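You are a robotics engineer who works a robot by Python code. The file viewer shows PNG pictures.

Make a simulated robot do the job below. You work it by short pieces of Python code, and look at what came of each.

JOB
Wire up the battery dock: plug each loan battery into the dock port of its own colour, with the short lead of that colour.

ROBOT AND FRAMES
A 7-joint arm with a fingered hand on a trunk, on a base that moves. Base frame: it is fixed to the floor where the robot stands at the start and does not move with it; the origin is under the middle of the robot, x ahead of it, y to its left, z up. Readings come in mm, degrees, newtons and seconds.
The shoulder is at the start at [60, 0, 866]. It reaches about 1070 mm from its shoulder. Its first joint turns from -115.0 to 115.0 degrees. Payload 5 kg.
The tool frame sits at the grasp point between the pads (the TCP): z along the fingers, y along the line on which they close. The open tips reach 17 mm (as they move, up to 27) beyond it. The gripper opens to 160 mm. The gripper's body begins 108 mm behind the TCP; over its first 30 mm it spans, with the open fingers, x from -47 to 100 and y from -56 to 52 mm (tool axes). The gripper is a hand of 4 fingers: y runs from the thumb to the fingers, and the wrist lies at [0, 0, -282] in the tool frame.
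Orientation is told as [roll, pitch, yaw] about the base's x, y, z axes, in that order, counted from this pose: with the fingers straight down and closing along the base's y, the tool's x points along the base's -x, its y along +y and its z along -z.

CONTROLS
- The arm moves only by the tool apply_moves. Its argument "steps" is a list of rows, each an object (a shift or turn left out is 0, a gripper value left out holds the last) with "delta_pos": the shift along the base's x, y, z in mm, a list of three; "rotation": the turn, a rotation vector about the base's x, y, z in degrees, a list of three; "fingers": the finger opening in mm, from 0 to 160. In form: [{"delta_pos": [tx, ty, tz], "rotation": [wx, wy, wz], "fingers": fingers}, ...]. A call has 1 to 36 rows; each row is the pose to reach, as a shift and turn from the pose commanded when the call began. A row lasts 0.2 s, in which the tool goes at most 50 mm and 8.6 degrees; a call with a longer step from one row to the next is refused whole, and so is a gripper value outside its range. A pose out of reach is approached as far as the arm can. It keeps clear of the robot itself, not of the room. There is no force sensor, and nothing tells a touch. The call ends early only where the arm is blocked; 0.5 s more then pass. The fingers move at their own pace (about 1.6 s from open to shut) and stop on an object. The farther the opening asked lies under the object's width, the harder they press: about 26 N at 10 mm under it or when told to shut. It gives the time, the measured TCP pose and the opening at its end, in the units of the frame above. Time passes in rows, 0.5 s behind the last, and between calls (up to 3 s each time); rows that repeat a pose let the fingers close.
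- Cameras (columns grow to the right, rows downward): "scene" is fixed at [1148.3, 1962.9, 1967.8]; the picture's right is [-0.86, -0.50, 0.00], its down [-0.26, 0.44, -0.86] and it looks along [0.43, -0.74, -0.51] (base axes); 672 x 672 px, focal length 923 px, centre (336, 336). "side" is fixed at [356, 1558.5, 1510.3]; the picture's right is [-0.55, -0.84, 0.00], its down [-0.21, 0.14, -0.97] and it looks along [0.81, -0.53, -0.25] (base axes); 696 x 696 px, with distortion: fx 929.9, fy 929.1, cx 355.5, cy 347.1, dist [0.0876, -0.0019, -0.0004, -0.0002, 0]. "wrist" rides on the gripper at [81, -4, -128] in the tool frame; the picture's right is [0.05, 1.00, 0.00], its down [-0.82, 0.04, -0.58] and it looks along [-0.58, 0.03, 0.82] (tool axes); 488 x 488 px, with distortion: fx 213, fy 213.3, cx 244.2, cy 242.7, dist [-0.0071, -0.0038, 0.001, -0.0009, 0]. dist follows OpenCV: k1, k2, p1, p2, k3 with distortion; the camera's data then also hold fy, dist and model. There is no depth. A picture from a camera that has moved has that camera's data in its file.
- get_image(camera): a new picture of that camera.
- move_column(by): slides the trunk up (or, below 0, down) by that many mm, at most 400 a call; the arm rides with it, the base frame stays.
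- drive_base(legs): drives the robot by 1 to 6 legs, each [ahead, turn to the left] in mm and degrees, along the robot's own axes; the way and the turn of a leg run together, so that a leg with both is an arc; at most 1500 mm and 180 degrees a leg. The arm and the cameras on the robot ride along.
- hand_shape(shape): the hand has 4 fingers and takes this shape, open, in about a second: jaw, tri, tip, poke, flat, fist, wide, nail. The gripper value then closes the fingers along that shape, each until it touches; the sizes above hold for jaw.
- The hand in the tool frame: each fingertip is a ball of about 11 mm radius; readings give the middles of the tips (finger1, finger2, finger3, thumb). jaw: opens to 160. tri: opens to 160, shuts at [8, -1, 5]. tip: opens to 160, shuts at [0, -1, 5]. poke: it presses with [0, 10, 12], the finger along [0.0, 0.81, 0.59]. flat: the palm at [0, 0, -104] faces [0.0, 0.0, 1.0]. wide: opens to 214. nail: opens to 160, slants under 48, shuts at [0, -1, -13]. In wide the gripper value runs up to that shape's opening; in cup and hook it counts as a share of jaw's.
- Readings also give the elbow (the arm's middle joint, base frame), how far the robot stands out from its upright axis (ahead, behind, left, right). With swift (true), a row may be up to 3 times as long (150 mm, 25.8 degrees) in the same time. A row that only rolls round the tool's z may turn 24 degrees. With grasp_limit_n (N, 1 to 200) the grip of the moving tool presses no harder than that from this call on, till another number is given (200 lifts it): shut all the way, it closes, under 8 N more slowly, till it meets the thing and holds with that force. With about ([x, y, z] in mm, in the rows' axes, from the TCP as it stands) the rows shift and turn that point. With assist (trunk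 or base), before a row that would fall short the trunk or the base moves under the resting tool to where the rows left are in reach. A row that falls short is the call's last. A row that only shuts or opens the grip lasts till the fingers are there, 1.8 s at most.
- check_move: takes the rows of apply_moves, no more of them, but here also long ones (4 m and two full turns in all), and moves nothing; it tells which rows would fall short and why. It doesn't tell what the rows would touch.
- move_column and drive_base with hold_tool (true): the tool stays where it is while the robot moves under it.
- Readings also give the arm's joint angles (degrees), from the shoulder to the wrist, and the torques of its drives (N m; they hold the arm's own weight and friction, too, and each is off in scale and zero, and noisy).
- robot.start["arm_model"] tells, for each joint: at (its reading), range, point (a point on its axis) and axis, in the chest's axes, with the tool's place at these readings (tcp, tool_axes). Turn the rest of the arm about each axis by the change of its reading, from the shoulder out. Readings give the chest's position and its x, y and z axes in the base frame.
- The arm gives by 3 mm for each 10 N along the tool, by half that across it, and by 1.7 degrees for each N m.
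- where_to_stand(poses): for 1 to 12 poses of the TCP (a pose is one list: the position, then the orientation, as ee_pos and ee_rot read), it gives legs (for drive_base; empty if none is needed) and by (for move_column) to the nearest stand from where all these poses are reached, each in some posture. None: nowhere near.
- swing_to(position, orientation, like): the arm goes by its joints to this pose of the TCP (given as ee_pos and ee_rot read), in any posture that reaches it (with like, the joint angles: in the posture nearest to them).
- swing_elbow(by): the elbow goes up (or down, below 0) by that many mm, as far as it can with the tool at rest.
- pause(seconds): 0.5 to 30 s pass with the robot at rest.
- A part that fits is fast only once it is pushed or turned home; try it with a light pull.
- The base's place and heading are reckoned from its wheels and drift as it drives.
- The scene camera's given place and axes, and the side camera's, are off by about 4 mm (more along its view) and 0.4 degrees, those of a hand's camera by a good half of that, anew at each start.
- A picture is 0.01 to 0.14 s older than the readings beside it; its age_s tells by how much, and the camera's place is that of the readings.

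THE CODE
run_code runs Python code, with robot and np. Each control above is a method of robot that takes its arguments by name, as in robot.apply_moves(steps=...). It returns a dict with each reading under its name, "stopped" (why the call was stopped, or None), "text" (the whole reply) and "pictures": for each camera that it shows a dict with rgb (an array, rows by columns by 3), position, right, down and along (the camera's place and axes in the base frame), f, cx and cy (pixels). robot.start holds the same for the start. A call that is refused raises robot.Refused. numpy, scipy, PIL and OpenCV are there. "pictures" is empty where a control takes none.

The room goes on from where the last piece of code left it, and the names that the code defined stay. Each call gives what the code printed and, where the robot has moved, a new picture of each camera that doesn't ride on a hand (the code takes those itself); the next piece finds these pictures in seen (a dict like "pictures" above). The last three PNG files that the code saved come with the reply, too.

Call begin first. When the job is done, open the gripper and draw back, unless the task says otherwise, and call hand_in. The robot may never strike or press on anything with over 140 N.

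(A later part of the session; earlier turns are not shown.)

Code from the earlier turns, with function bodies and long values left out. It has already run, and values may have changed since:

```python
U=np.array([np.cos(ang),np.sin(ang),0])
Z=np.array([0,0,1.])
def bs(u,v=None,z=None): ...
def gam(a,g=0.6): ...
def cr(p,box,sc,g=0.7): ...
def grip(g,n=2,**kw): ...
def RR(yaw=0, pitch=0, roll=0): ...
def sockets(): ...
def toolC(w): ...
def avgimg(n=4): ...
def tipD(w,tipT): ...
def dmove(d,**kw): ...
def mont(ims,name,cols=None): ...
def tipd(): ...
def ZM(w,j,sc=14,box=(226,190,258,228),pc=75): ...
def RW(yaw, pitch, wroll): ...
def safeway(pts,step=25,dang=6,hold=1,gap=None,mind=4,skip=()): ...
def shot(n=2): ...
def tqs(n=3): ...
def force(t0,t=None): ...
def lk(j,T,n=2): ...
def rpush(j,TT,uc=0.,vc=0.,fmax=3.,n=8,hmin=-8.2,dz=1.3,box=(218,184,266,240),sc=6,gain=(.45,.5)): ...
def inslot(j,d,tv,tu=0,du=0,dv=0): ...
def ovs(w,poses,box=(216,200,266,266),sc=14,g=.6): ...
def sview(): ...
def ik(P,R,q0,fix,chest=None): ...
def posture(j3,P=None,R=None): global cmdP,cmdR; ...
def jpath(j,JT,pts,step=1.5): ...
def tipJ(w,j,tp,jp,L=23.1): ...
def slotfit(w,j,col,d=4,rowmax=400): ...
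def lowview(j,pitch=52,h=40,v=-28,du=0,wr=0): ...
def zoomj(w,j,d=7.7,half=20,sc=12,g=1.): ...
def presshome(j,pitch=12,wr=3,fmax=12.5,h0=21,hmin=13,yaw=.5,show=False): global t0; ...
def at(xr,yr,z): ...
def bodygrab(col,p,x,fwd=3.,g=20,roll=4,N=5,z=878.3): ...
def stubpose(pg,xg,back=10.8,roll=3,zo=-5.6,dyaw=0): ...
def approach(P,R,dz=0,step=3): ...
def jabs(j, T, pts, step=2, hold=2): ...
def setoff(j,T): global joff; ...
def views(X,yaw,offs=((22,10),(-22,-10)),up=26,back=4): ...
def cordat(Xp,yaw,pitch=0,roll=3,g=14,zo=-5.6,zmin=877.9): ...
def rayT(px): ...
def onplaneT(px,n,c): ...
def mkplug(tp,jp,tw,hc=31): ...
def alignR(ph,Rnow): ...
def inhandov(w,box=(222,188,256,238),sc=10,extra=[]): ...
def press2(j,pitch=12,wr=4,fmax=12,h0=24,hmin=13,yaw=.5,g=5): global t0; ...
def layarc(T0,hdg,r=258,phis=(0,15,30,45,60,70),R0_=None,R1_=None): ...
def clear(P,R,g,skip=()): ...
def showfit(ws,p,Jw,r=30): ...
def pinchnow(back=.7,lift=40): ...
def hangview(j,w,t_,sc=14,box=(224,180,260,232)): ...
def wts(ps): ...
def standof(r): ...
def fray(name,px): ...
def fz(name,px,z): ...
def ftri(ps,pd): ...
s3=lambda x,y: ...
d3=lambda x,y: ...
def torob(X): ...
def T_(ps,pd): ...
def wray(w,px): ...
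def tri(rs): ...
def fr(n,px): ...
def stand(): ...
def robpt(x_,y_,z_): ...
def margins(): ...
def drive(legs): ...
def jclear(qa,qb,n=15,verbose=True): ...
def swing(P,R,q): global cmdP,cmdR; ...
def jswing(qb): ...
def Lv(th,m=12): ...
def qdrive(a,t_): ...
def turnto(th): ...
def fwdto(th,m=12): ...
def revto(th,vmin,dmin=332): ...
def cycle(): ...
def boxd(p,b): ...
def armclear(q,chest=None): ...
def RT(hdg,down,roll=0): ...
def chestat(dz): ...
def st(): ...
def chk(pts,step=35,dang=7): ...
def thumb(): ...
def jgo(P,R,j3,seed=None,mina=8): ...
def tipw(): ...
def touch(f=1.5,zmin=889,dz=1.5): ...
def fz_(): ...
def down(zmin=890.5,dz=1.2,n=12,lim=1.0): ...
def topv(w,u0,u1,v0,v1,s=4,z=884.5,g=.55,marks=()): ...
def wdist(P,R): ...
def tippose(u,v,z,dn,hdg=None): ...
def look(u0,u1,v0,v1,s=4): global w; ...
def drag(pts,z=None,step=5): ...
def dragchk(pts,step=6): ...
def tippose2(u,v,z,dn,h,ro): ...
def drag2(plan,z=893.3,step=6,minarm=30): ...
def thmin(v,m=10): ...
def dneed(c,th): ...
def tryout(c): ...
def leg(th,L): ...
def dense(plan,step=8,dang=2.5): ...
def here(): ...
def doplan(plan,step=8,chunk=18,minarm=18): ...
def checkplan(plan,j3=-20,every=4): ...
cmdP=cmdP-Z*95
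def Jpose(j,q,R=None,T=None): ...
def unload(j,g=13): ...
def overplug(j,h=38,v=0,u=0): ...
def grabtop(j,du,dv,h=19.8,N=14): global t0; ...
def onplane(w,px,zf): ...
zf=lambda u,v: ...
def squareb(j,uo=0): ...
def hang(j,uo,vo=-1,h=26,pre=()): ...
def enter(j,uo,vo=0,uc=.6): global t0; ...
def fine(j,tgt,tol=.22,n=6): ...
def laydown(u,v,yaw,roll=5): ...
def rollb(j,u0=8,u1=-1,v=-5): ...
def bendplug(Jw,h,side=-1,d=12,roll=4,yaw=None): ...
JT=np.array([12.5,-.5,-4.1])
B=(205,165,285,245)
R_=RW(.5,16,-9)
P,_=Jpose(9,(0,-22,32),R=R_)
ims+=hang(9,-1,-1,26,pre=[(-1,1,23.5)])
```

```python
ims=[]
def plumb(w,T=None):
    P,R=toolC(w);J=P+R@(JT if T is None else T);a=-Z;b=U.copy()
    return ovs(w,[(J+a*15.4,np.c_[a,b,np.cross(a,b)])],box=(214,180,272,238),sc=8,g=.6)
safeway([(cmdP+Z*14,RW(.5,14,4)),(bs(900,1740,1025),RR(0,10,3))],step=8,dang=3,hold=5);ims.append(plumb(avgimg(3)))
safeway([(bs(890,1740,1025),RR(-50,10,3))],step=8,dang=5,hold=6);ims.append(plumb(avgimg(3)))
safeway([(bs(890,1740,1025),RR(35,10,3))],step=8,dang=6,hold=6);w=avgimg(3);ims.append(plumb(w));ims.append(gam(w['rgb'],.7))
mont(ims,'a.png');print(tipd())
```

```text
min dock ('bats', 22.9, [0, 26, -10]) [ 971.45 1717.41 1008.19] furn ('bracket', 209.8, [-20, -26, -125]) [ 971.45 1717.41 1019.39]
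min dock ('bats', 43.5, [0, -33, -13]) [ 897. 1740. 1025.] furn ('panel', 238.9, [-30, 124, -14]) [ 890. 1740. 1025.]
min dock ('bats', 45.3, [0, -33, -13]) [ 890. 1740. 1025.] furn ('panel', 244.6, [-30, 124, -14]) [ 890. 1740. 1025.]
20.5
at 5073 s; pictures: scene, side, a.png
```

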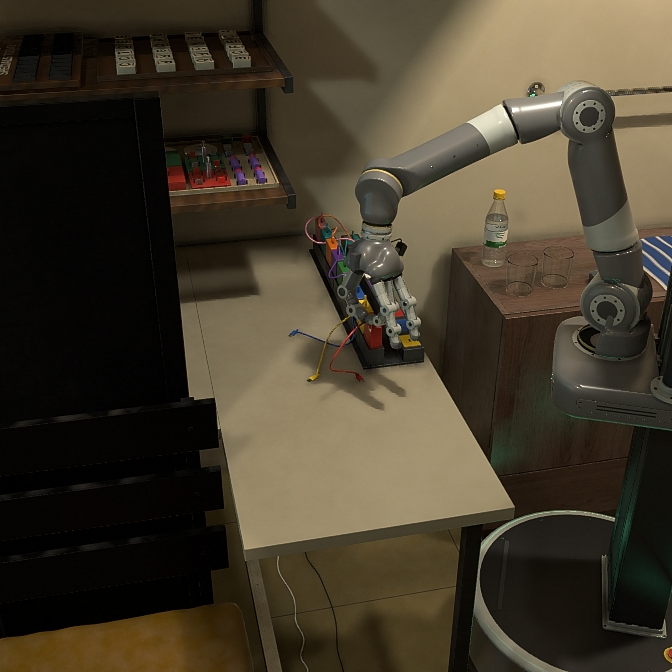

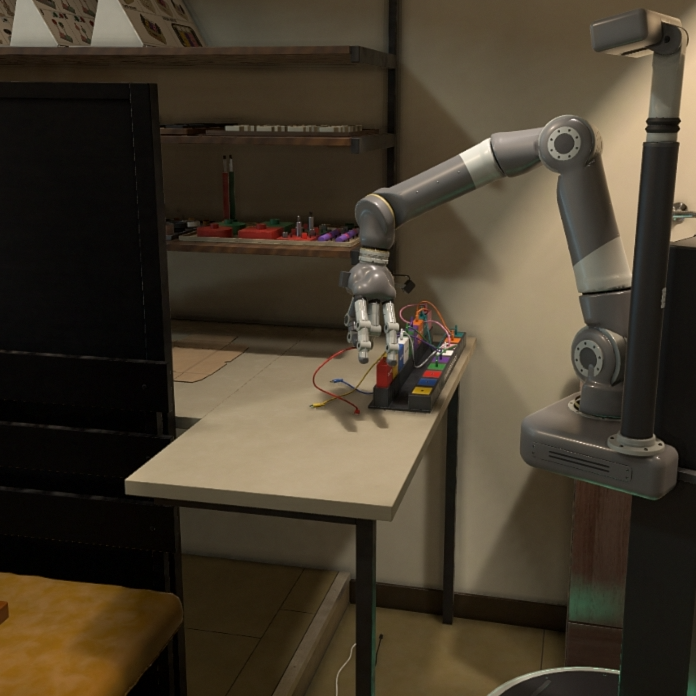

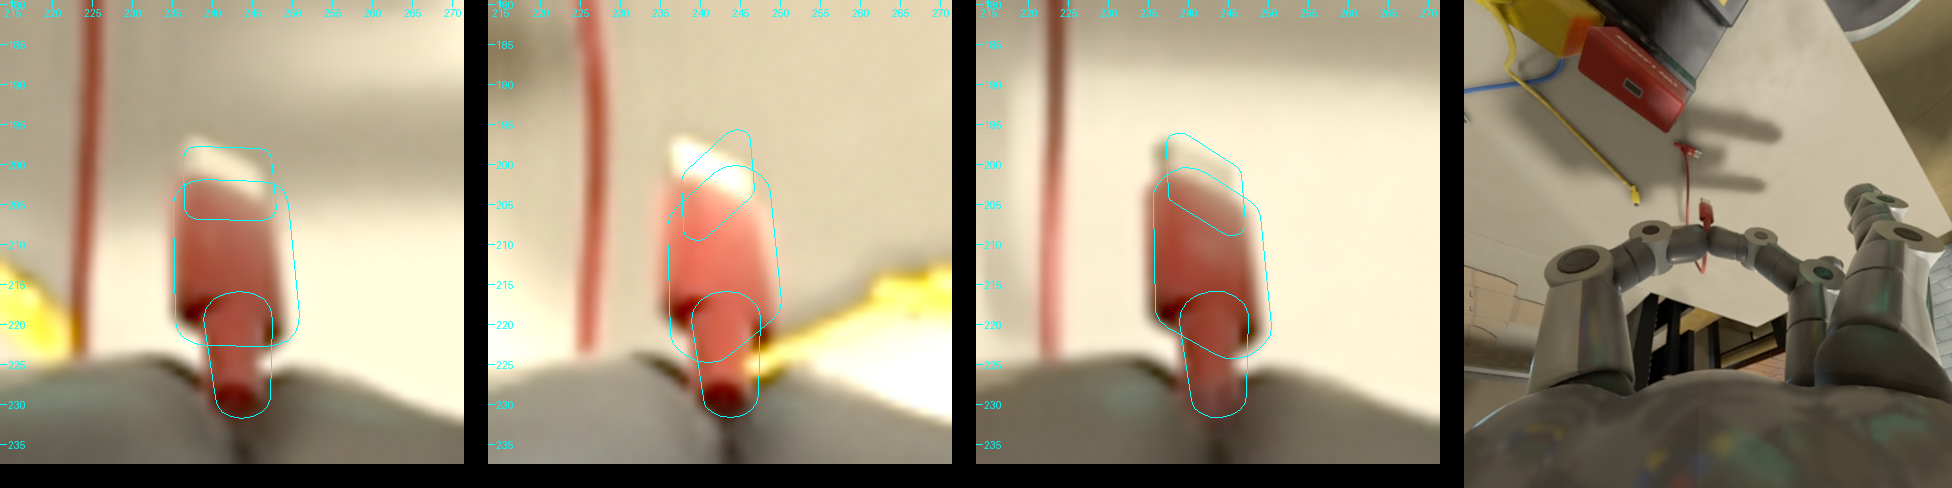

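```python
st();R_=RR(35,12,3);P,_=Jpose(9,(0,-1,32),R=R_)
if chk([(P,R_)]):
    safeway([(P,R_)],step=6,dang=3,hold=5);st();setoff(9,JT)
    w=shot(4);t_=tipD(w,JT)-sockets()[9];print(t_)
    mont([ZM(w,9,11,(220,180,264,236),pc=70),ovs(w,[inslot(9,23.1-t_[2],0,0,du=t_[0],dv=t_[1])],box=(220,180,264,236),sc=11,g=.6),gam(w['rgb'],.7)],'a.png')
```

```text
[  17.9   12.7   33.3  105.5  -16.2   69.1 -156.5] elbow [ 877. 1340. 1441.] arm (np.float64(179.8), 'wrist', 'bats') chest 1069.3
3 True 
min dock ('bats', 27.1, [0, -19, -2]) [ 964.46 1714.73 1011.31] furn ('bracket', 196.5, [0, 0, -290]) [ 964.46 1714.73 1011.31]
[  26.1   12.5   30.6  107.8  -11.6   67.1 -168.8] elbow [ 888. 1327. 1440.] arm (np.float64(164.2), 'wrist', 'bats') chest 1069.3
joff [ 0.65  0.28 -1.42] [-0.72 -1.33 33.32]
[-0.69 -1.33 33.33]
at 5077 s; pictures: scene, side, a.png
```

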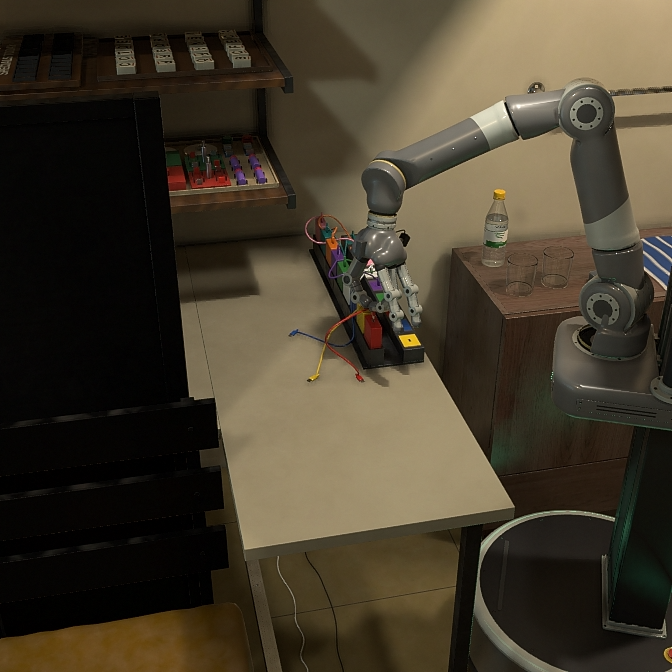

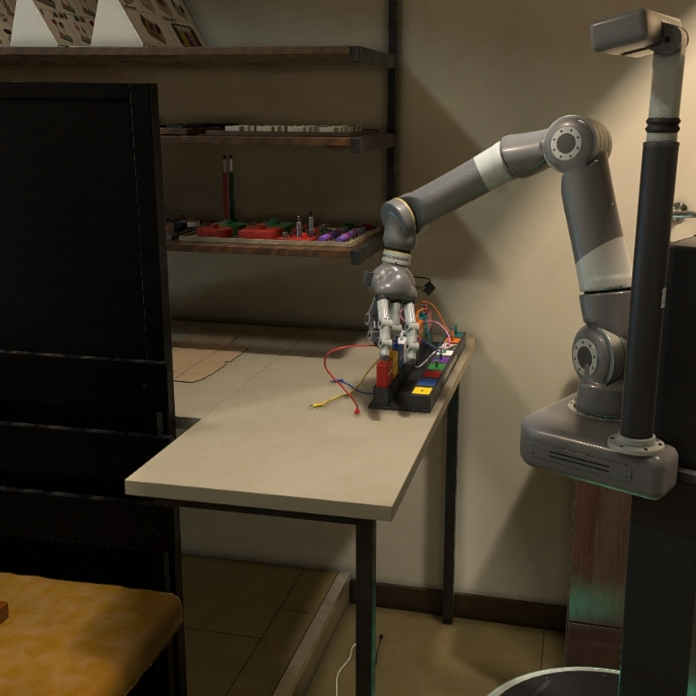

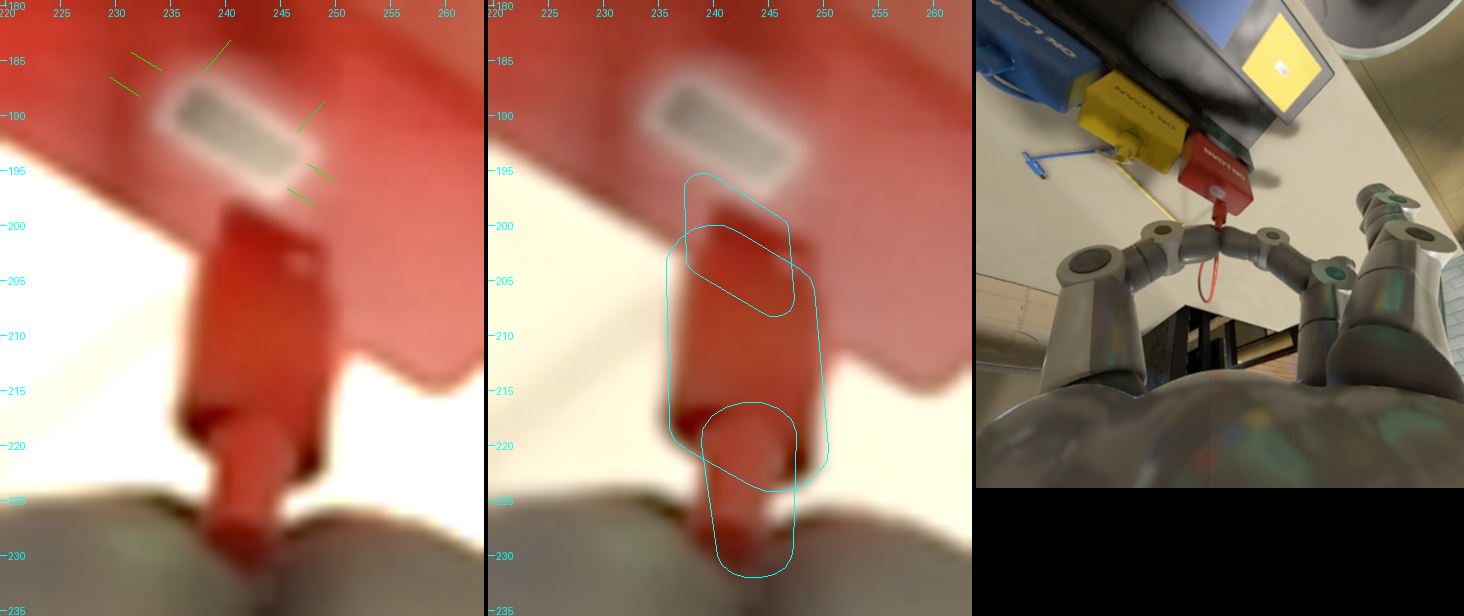

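```python
print([ (j_['range']) for j_ in robot.start['arm_model']['joints']] if 'joints' in robot.start['arm_model'] else robot.start['arm_model'])
R_=RR(30,8,3);P,_=Jpose(9,(0.5,-2,28),R=R_);safeway([(P+joff,R_)],step=2,dang=2,hold=4);setoff(9,JT)
w,t_=jabs(9,JT,[(0.5,-2,25.8)],step=1,hold=4);w=shot(4);t_=tipD(w,JT)-sockets()[9];print(t_)
mont([ZM(w,9,14,(224,185,262,232),pc=80),ovs(w,[inslot(9,23.1-t_[2],0,0,du=-.7,dv=-.7)],box=(224,185,262,232),sc=14,g=.6)],'a.png')
```

```text
{'at': [-25.45, 14.54, 19.87, 59.65, -55.87, 135.57, -97.5], 'range': [[-112.0, 112.0], [-18.0, 155.0], [-147.0, 147.0], [2.0, 147.0], [-164.0, 164.0], [-164.0, 164.0], [-172.0, 172.0]], 'point': [[60.0, -0.1, -99.9], [60.0, -0.1, 0.1], [86.3, 12.4, 112.4], [174.4, 69.2, 365.2], [256.4, 141.5, 438.9], [443.0, 317.1, 515.2], [443.0, 317.1, 445.2]], 'axis': [[0.0, 0.0001, -1.0], [-0.4297, 0.903, 0.0001], [0.2267, 0.1077, 0.968], [-0.7012, 0.7079, 0.0854], [0.6979, 0.6568, 0.2855], [0.1131, 0.8586, -0.4999], [0.0001, 0.0003, -1.0]], 'slides': [False, False, False, False, False, False, False], 'tcp': [443.0, 317.2, 233.5], 'tool_axes': [[-1.0, 0.0, -0.0001], [0.0, 1.0, 0.0003], [0.0001, 0.0003, -1.0]]}
min dock ('bats', 20.7, [0, -19, -2]) [ 966.61 1714.57 1004.98] furn ('bracket', 197.2, [0, 0, -290]) [ 965.   1714.69 1009.73]
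joff [0.38 0.78 0.07] [ 0.72 -2.54 26.48]
[ 0.72 -2.49 26.49]
at 5080 s; pictures: scene, side, a.png
```

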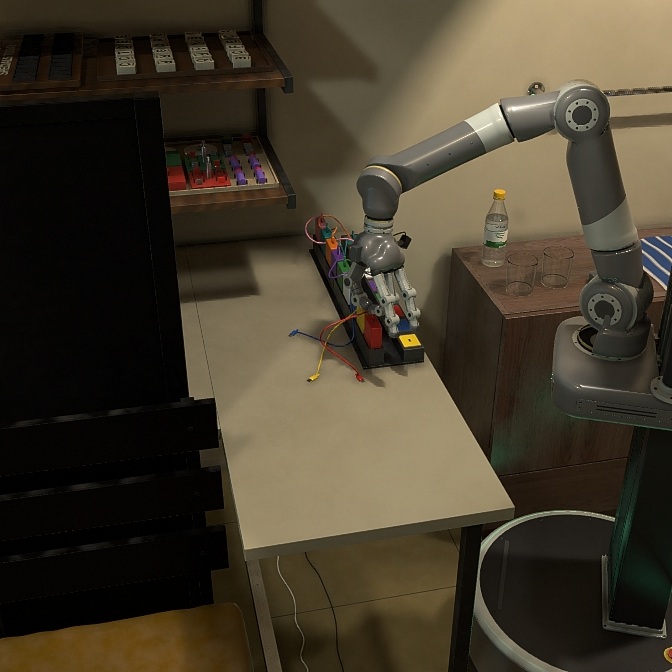

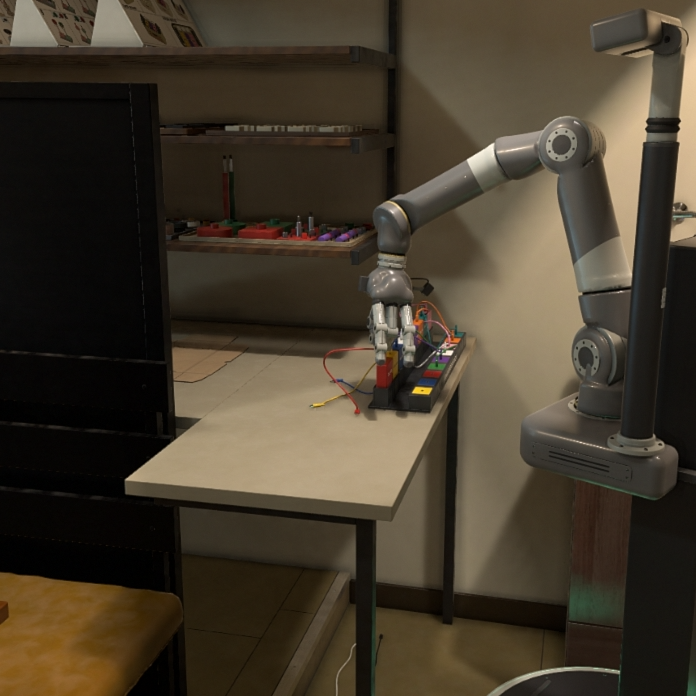

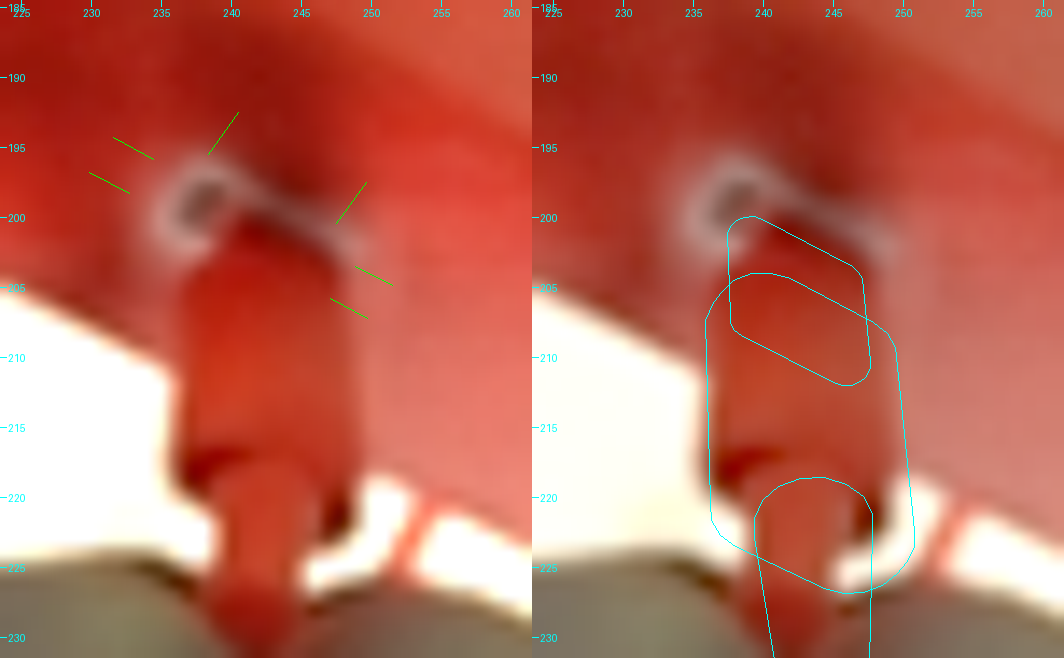

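```python
BX=(224,185,262,240);ims=[]
w,t_=jabs(9,JT,[(1.0,-1.8,25.5),(1.0,-1.8,22.3)],step=.6,hold=2);print(t_);w=shot(2);ims.append(ZM(w,9,7,BX,pc=80))
w,t_=jabs(9,JT,[(0.3,-0.3,21.3),(-.2,-.3,20.3)],step=.7,hold=2);print(t_);w=shot(2);ims.append(ZM(w,9,7,BX,pc=80))
t0=tqs(3)
ims+=rpush(9,JT,-.3,-.3,fmax=4,hmin=15,n=4,box=BX,sc=7)
w=shot(3);ims.append(ovs(w,[inslot(9,1.5,0,0,du=-.7,dv=-.7)],box=BX,sc=7,g=.6));mont(ims,'a.png')
```

```text
[ 1.79 -1.48 23.15]
[ 0.17  0.24 20.42]
[-0.15 -0.29 18.89] [ 0.05 -0.63 -0.28] 20.5
[ 0.1   0.12 17.95] [-0.26 -0.05 -1.95] 20.5
[-0.02 -0.54 17.64] [-0.38 -0.61 -1.35] 20.5
[ 0.02 -0.68 17.16] [-0.87 -0.46 -3.13] 18.9
at 5088 s; pictures: scene, side, a.png
```

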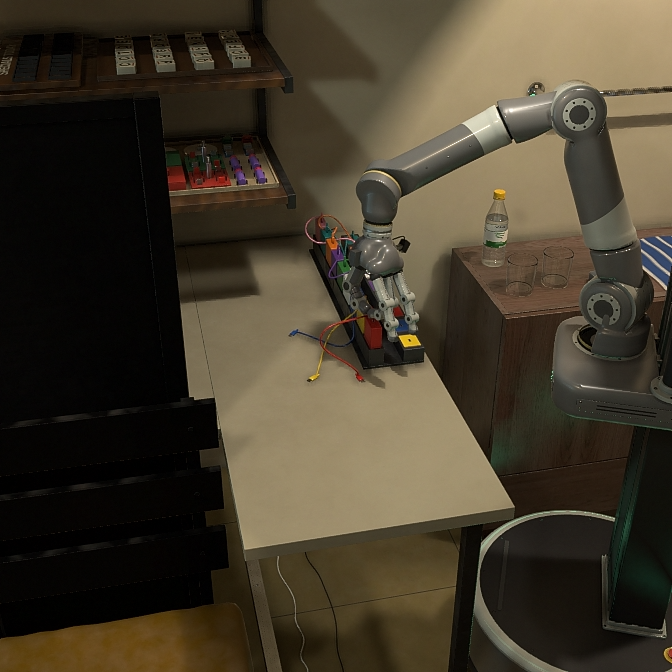

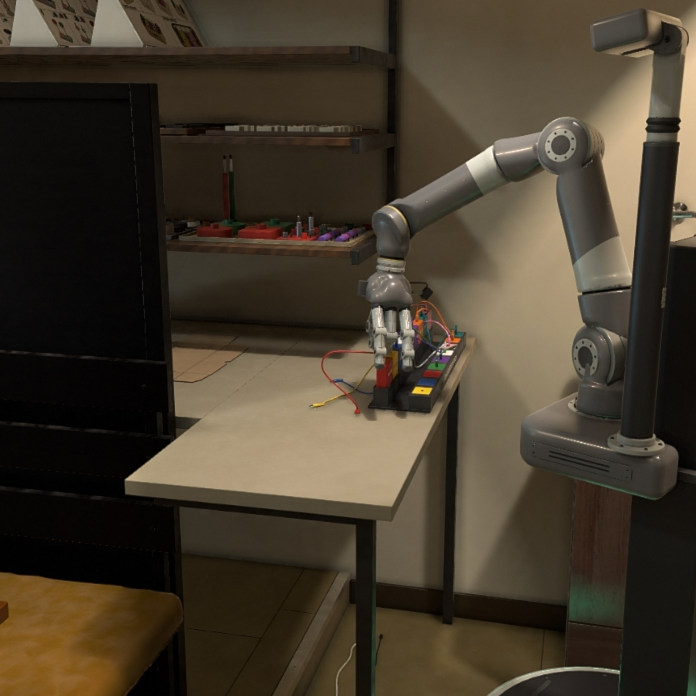

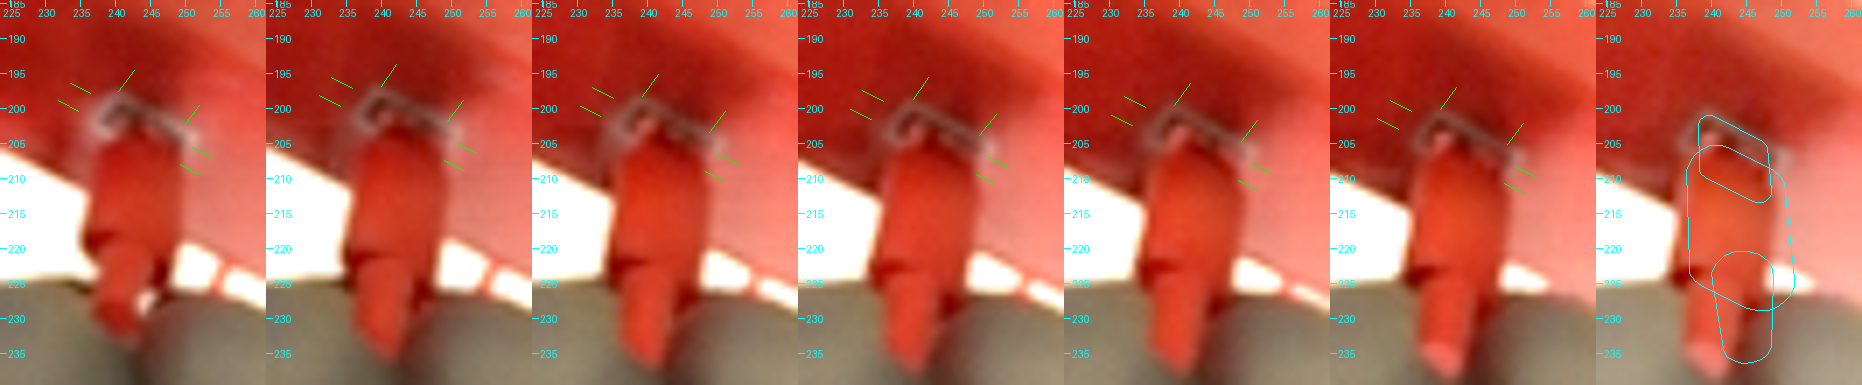

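```python
BX=(224,190,262,245)
ims=rpush(9,JT,-2.0,-2.2,fmax=8.8,hmin=10.5,n=9,box=BX,sc=7,dz=1.1)
w=shot(3);ims.append(ovs(w,[inslot(9,2.3,0,0,du=-.7,dv=-.7)],box=BX,sc=7,g=.6));mont(ims,'a.png')
```

```text
[-1.15 -1.13 16.54] [-1.85 -0.09 -3.78] 18.9
[-1.31 -1.43 16.24] [-1.86 -0.9  -4.51] 18.9
[-1.49 -1.56 15.8 ] [-1.83 -1.44 -4.8 ] 18.9
[-1.64 -1.66 14.15] [-2.17 -0.67 -6.61] 18.9
[-1.73 -1.68 13.64] [-1.75 -2.01 -7.04] 19.1
[-1.87 -2.55 13.77] [-2.18 -1.37 -8.26] 19.1
[-1.87 -2.42 13.09] [-1.85 -1.17 -9.98] 19.1
at 5091 s; pictures: scene, side, a.png
```

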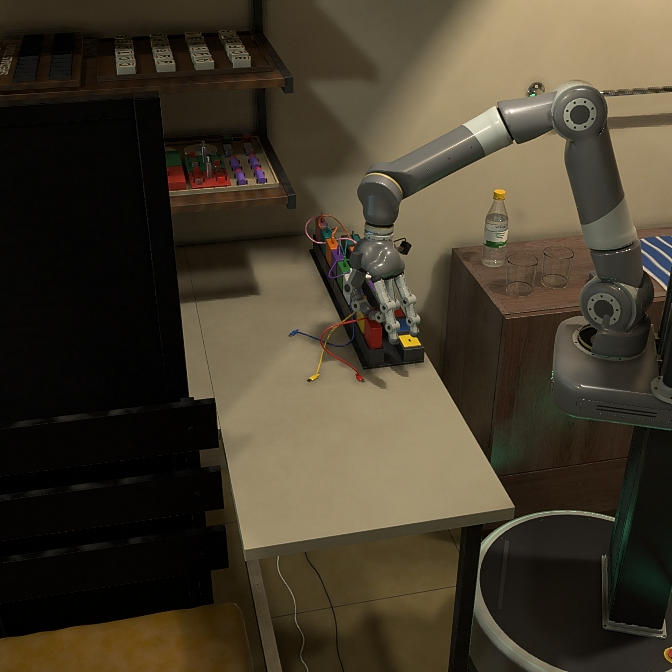

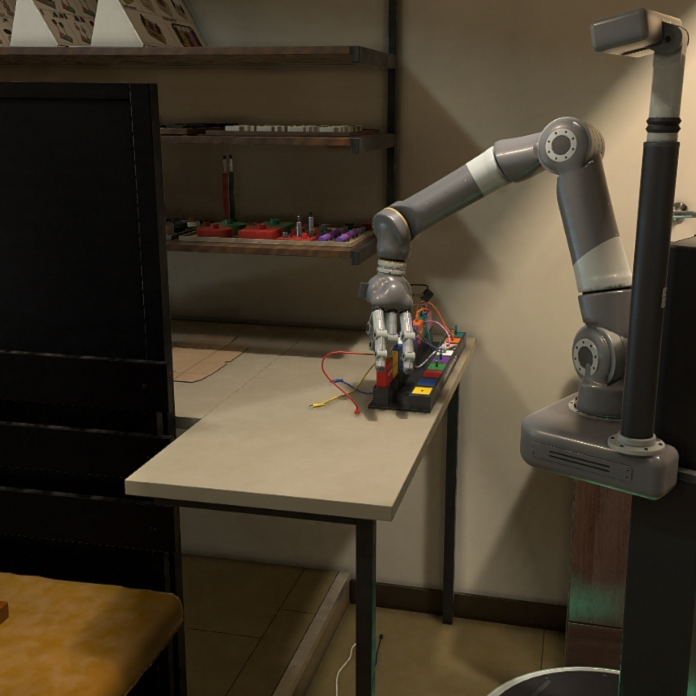

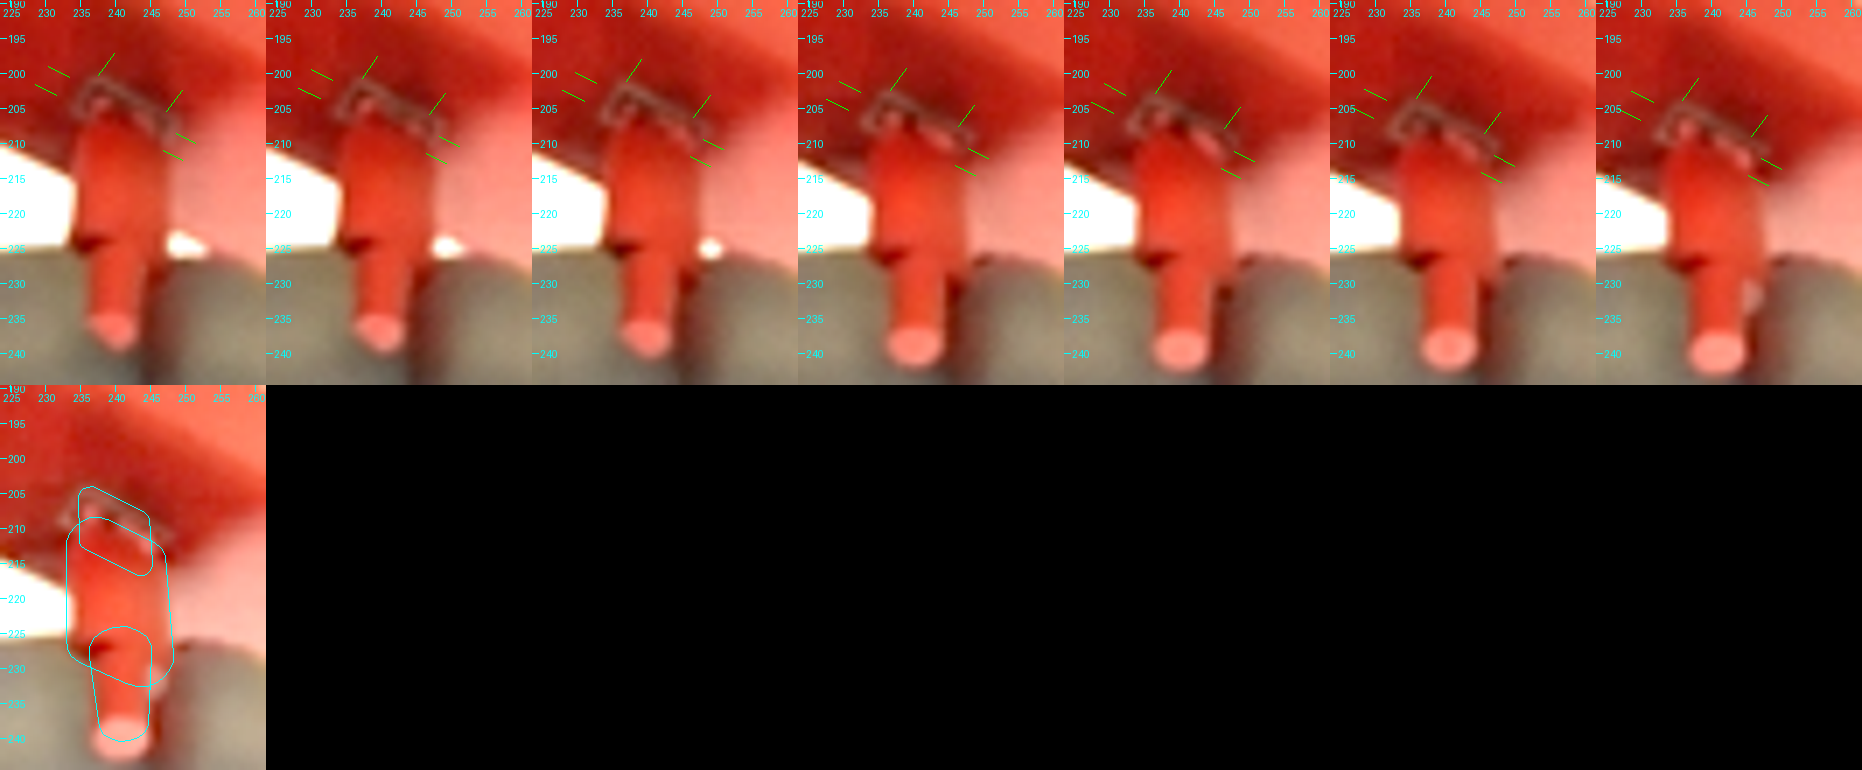

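```python
ims=rpush(9,JT,-2.0,-2.2,fmax=12.5,hmin=8.5,n=5,box=BX,sc=7,dz=1.1)
w=shot(3);ims.append(ovs(w,[inslot(9,2.3,0,0,du=-.7,dv=-.7)],box=BX,sc=7,g=.6));mont(ims,'a.png')
```

```text
[-1.78 -2.35 12.74] [ -2.06  -0.93 -10.71] 19.1
[-1.7  -2.18 11.63] [-2.07 -1.54 -9.83] 20.299999999999997
[-3.18 -1.77  9.24] [ 1.88  0.51 -7.72] 20.299999999999997
[-3.31 -2.42  8.72] [ 2.3  -0.9  -7.81] 20.299999999999997
[-3.14 -2.26  7.9 ] [ 2.56 -0.72 -9.82] 20.299999999999997
at 5096 s; pictures: scene, side, a.png
```

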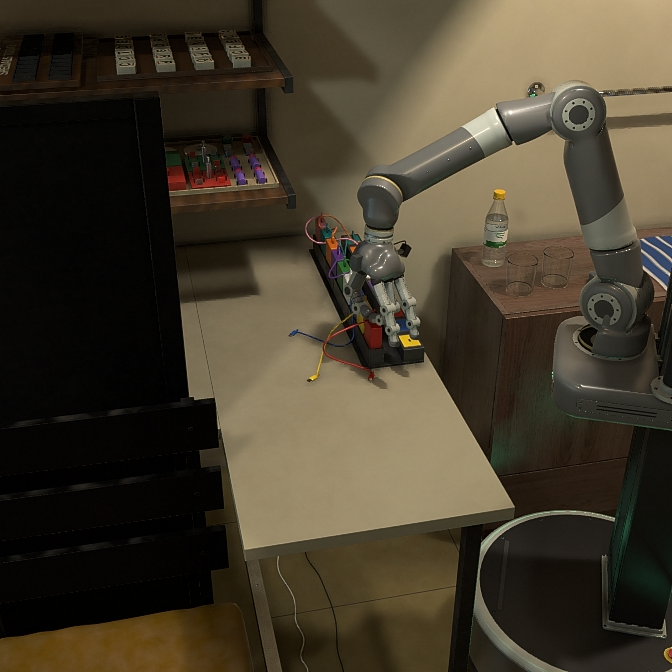

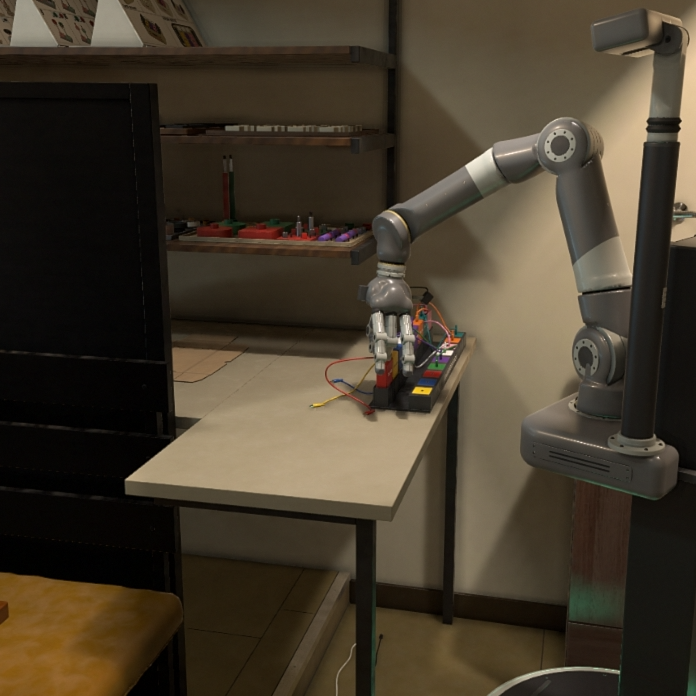

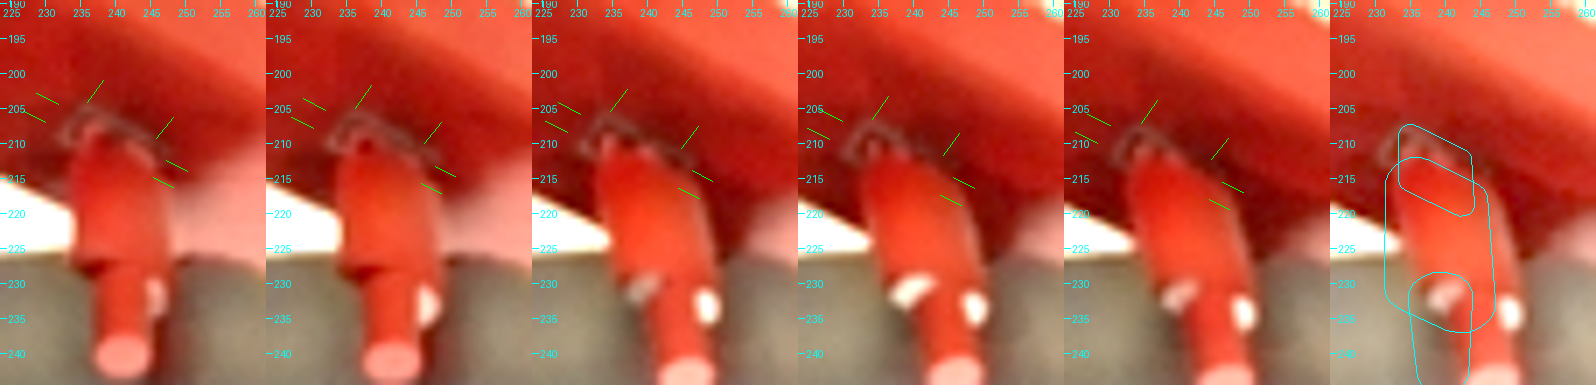

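```python
ims=[];BX=(224,195,262,250)
for d in ([.9,.5,.8],[.9,.5,.5],[.8,.5,.3]):
    dmove(d);w,t_=lk(9,JT);print(t_,force(t0),tipd());ims.append(ovs(w,[inslot(9,2.3,0,0,du=-.7,dv=-.7)],box=BX,sc=9,g=.6))
mont(ims,'a.png')
```

```text
[-2.4  -1.7   8.24] [ 2.99 -0.5  -8.68] 19.6
[-1.82 -1.53  7.77] [ 3.38 -0.4  -8.57] 19.6
[-1.18 -1.61  8.12] [ 3.33  0.17 -7.93] 19.5
at 5098 s; pictures: scene, side, a.png
```

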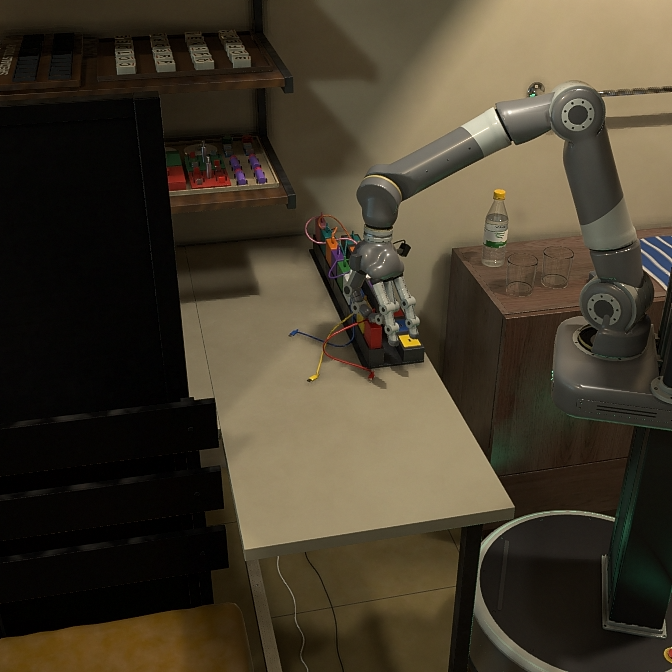

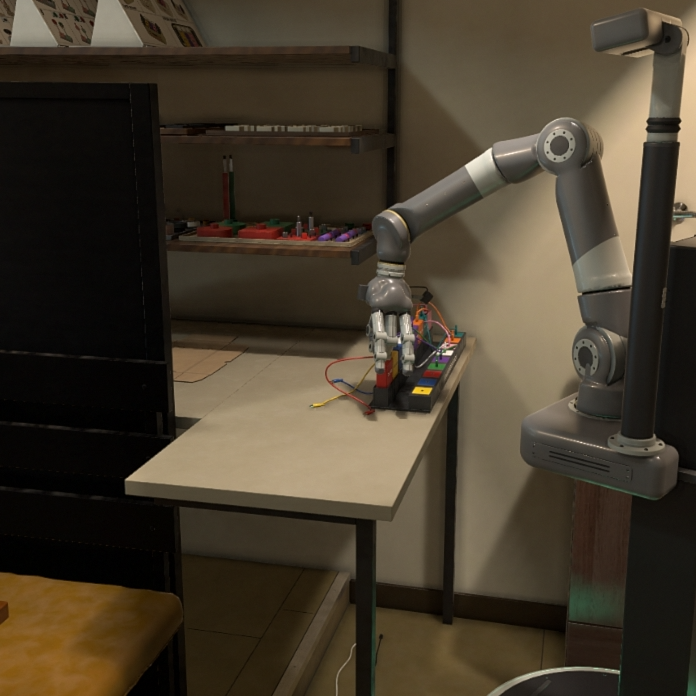

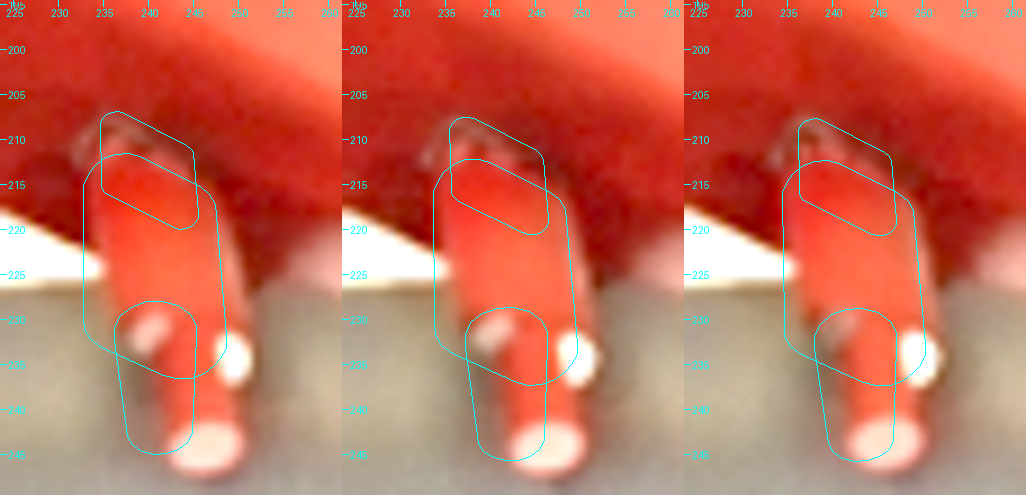

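```python
ims=[]
def snap(j=9):
    w,t_=lk(j,JT);print(t_,force(t0),tipd());ims.append(ovs(w,[inslot(j,2.3,0,0,du=-.7,dv=-.7)],box=BX,sc=7,g=.6))
for d in ([.7,.5,.5],[.3,.3,1.3],[0,0,1.3]):
    dmove(d);snap()
    if force(t0)[2]>-3.8:break
for g in (5,9,14):
    grip(g,3,grasp_limit_n=200 if g>4 else 5);snap()
mont(ims,'a.png')
```

```text
[-0.23 -0.96  8.08] [ 3.23  0.82 -7.75] 19.5
[-0.1  -0.34  8.47] [ 2.62  0.59 -6.08] 19.5
[ 0.09 -0.49  9.24] [ 1.88  0.71 -5.  ] 19.5
[ 0.89 -0.38  6.46] [0.08 0.27 1.08] 28.9
[ 0.87 -0.36  6.38] [-0.06  0.24  0.92] 32.3
[ 0.86 -0.35  6.38] [-0.1   0.33  0.52] 36.2
at 5103 s; pictures: scene, side, a.png
```

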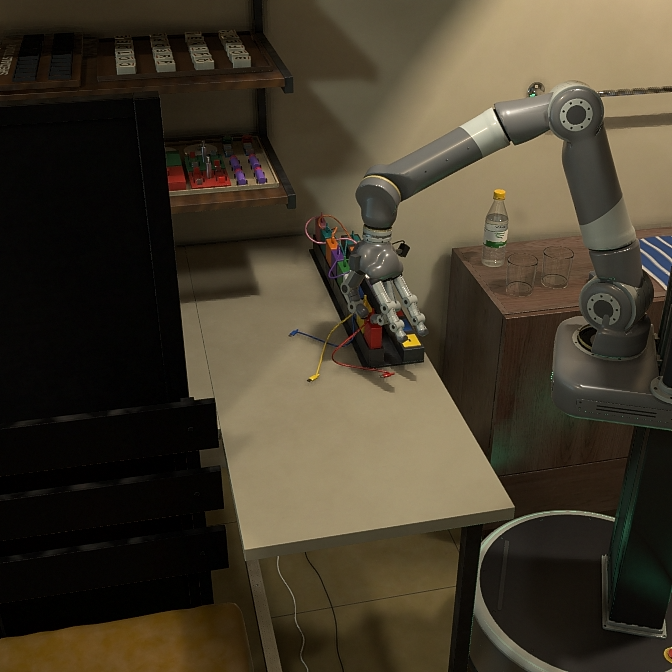

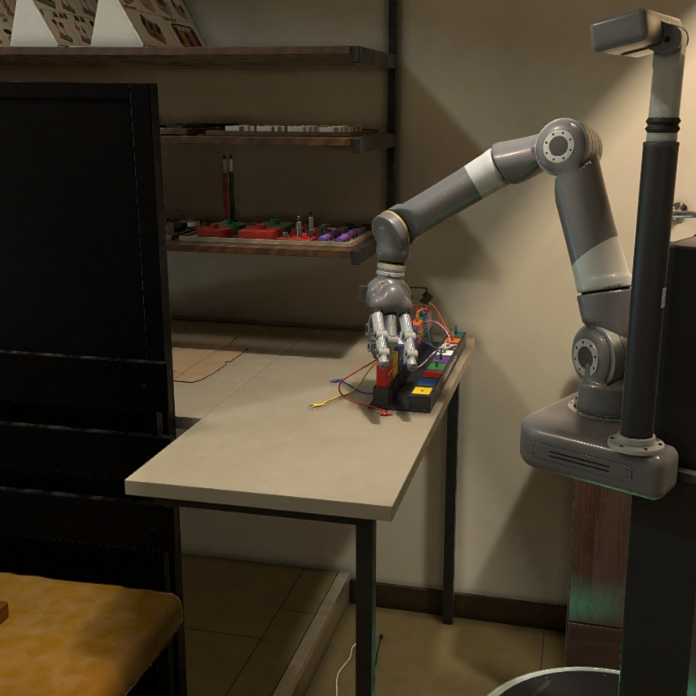

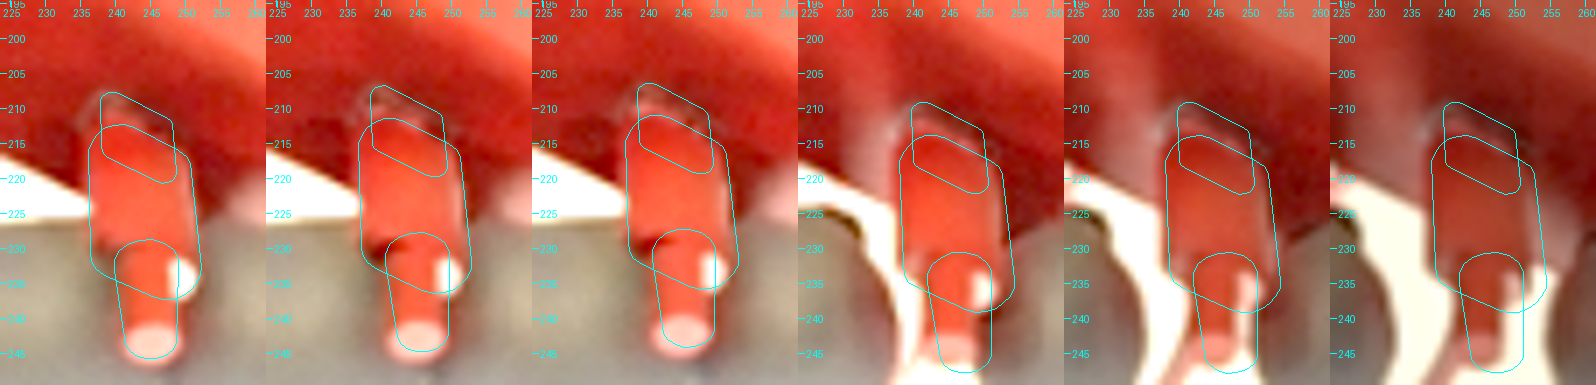

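```python
dmove([0,0,12]);dmove([0,0,12]);w=shot(3);i0=ovs(w,[inslot(9,2.3,0,0,du=-.7,dv=-.7)],box=(210,170,270,240),sc=9,g=.6)
w=overplug(9,36,-1);mont([i0,ovs(w,[inslot(9,2.3,0,0,du=-.7,dv=-.7)],box=(214,170,274,240),sc=9,g=.6)],'a.png')
```

```text
min dock ('plug10', 20.3, [0, -38, -13]) [ 971.02 1704.75 1013.65] furn ('bracket', 197.5, [0, 0, -290]) [ 967.27 1716.4  1013.07]
at 5109 s; pictures: scene, side, a.png
```

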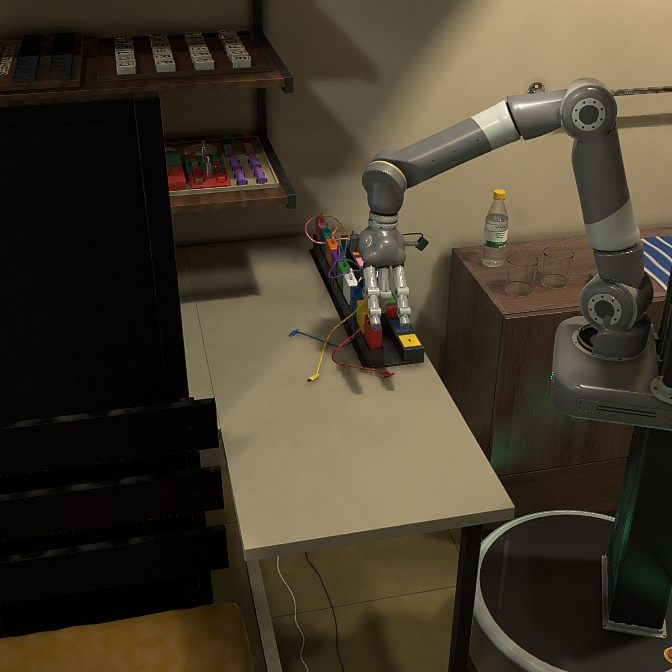

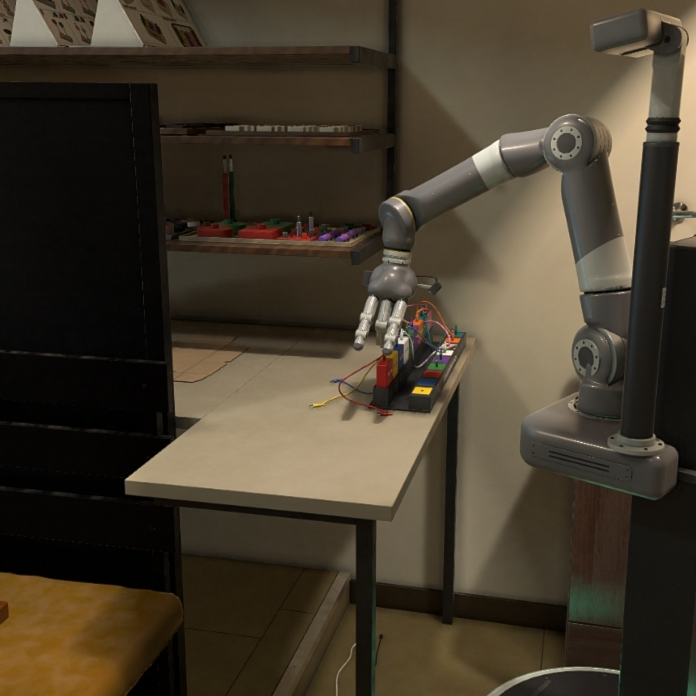

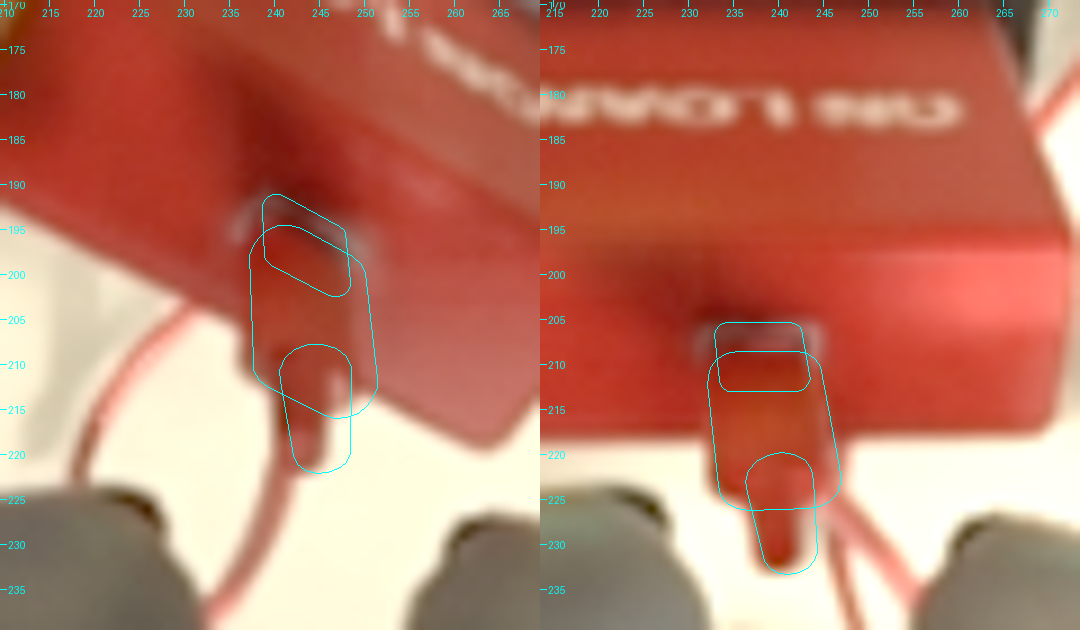

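```python
grabtop(9,0,-.7,19.6)
```

```text
[-0.35 -0.82 28.25]
[ 0.5  -0.86 20.1 ]
[-0.36 -0.61 19.56] [ 0.04 -0.37 -1.01] 27.9
[-0.31 -0.63 19.67] [-0.17 -0.12 -1.36] 27.9
[ 0.26  0.04 19.63] [ 1.71  0.01 -2.05] 27.9
[ 0.3   0.05 19.64] [ 1.58  0.34 -2.4 ] 27.9
at 5118 s; pictures: scene, side, a.png
```

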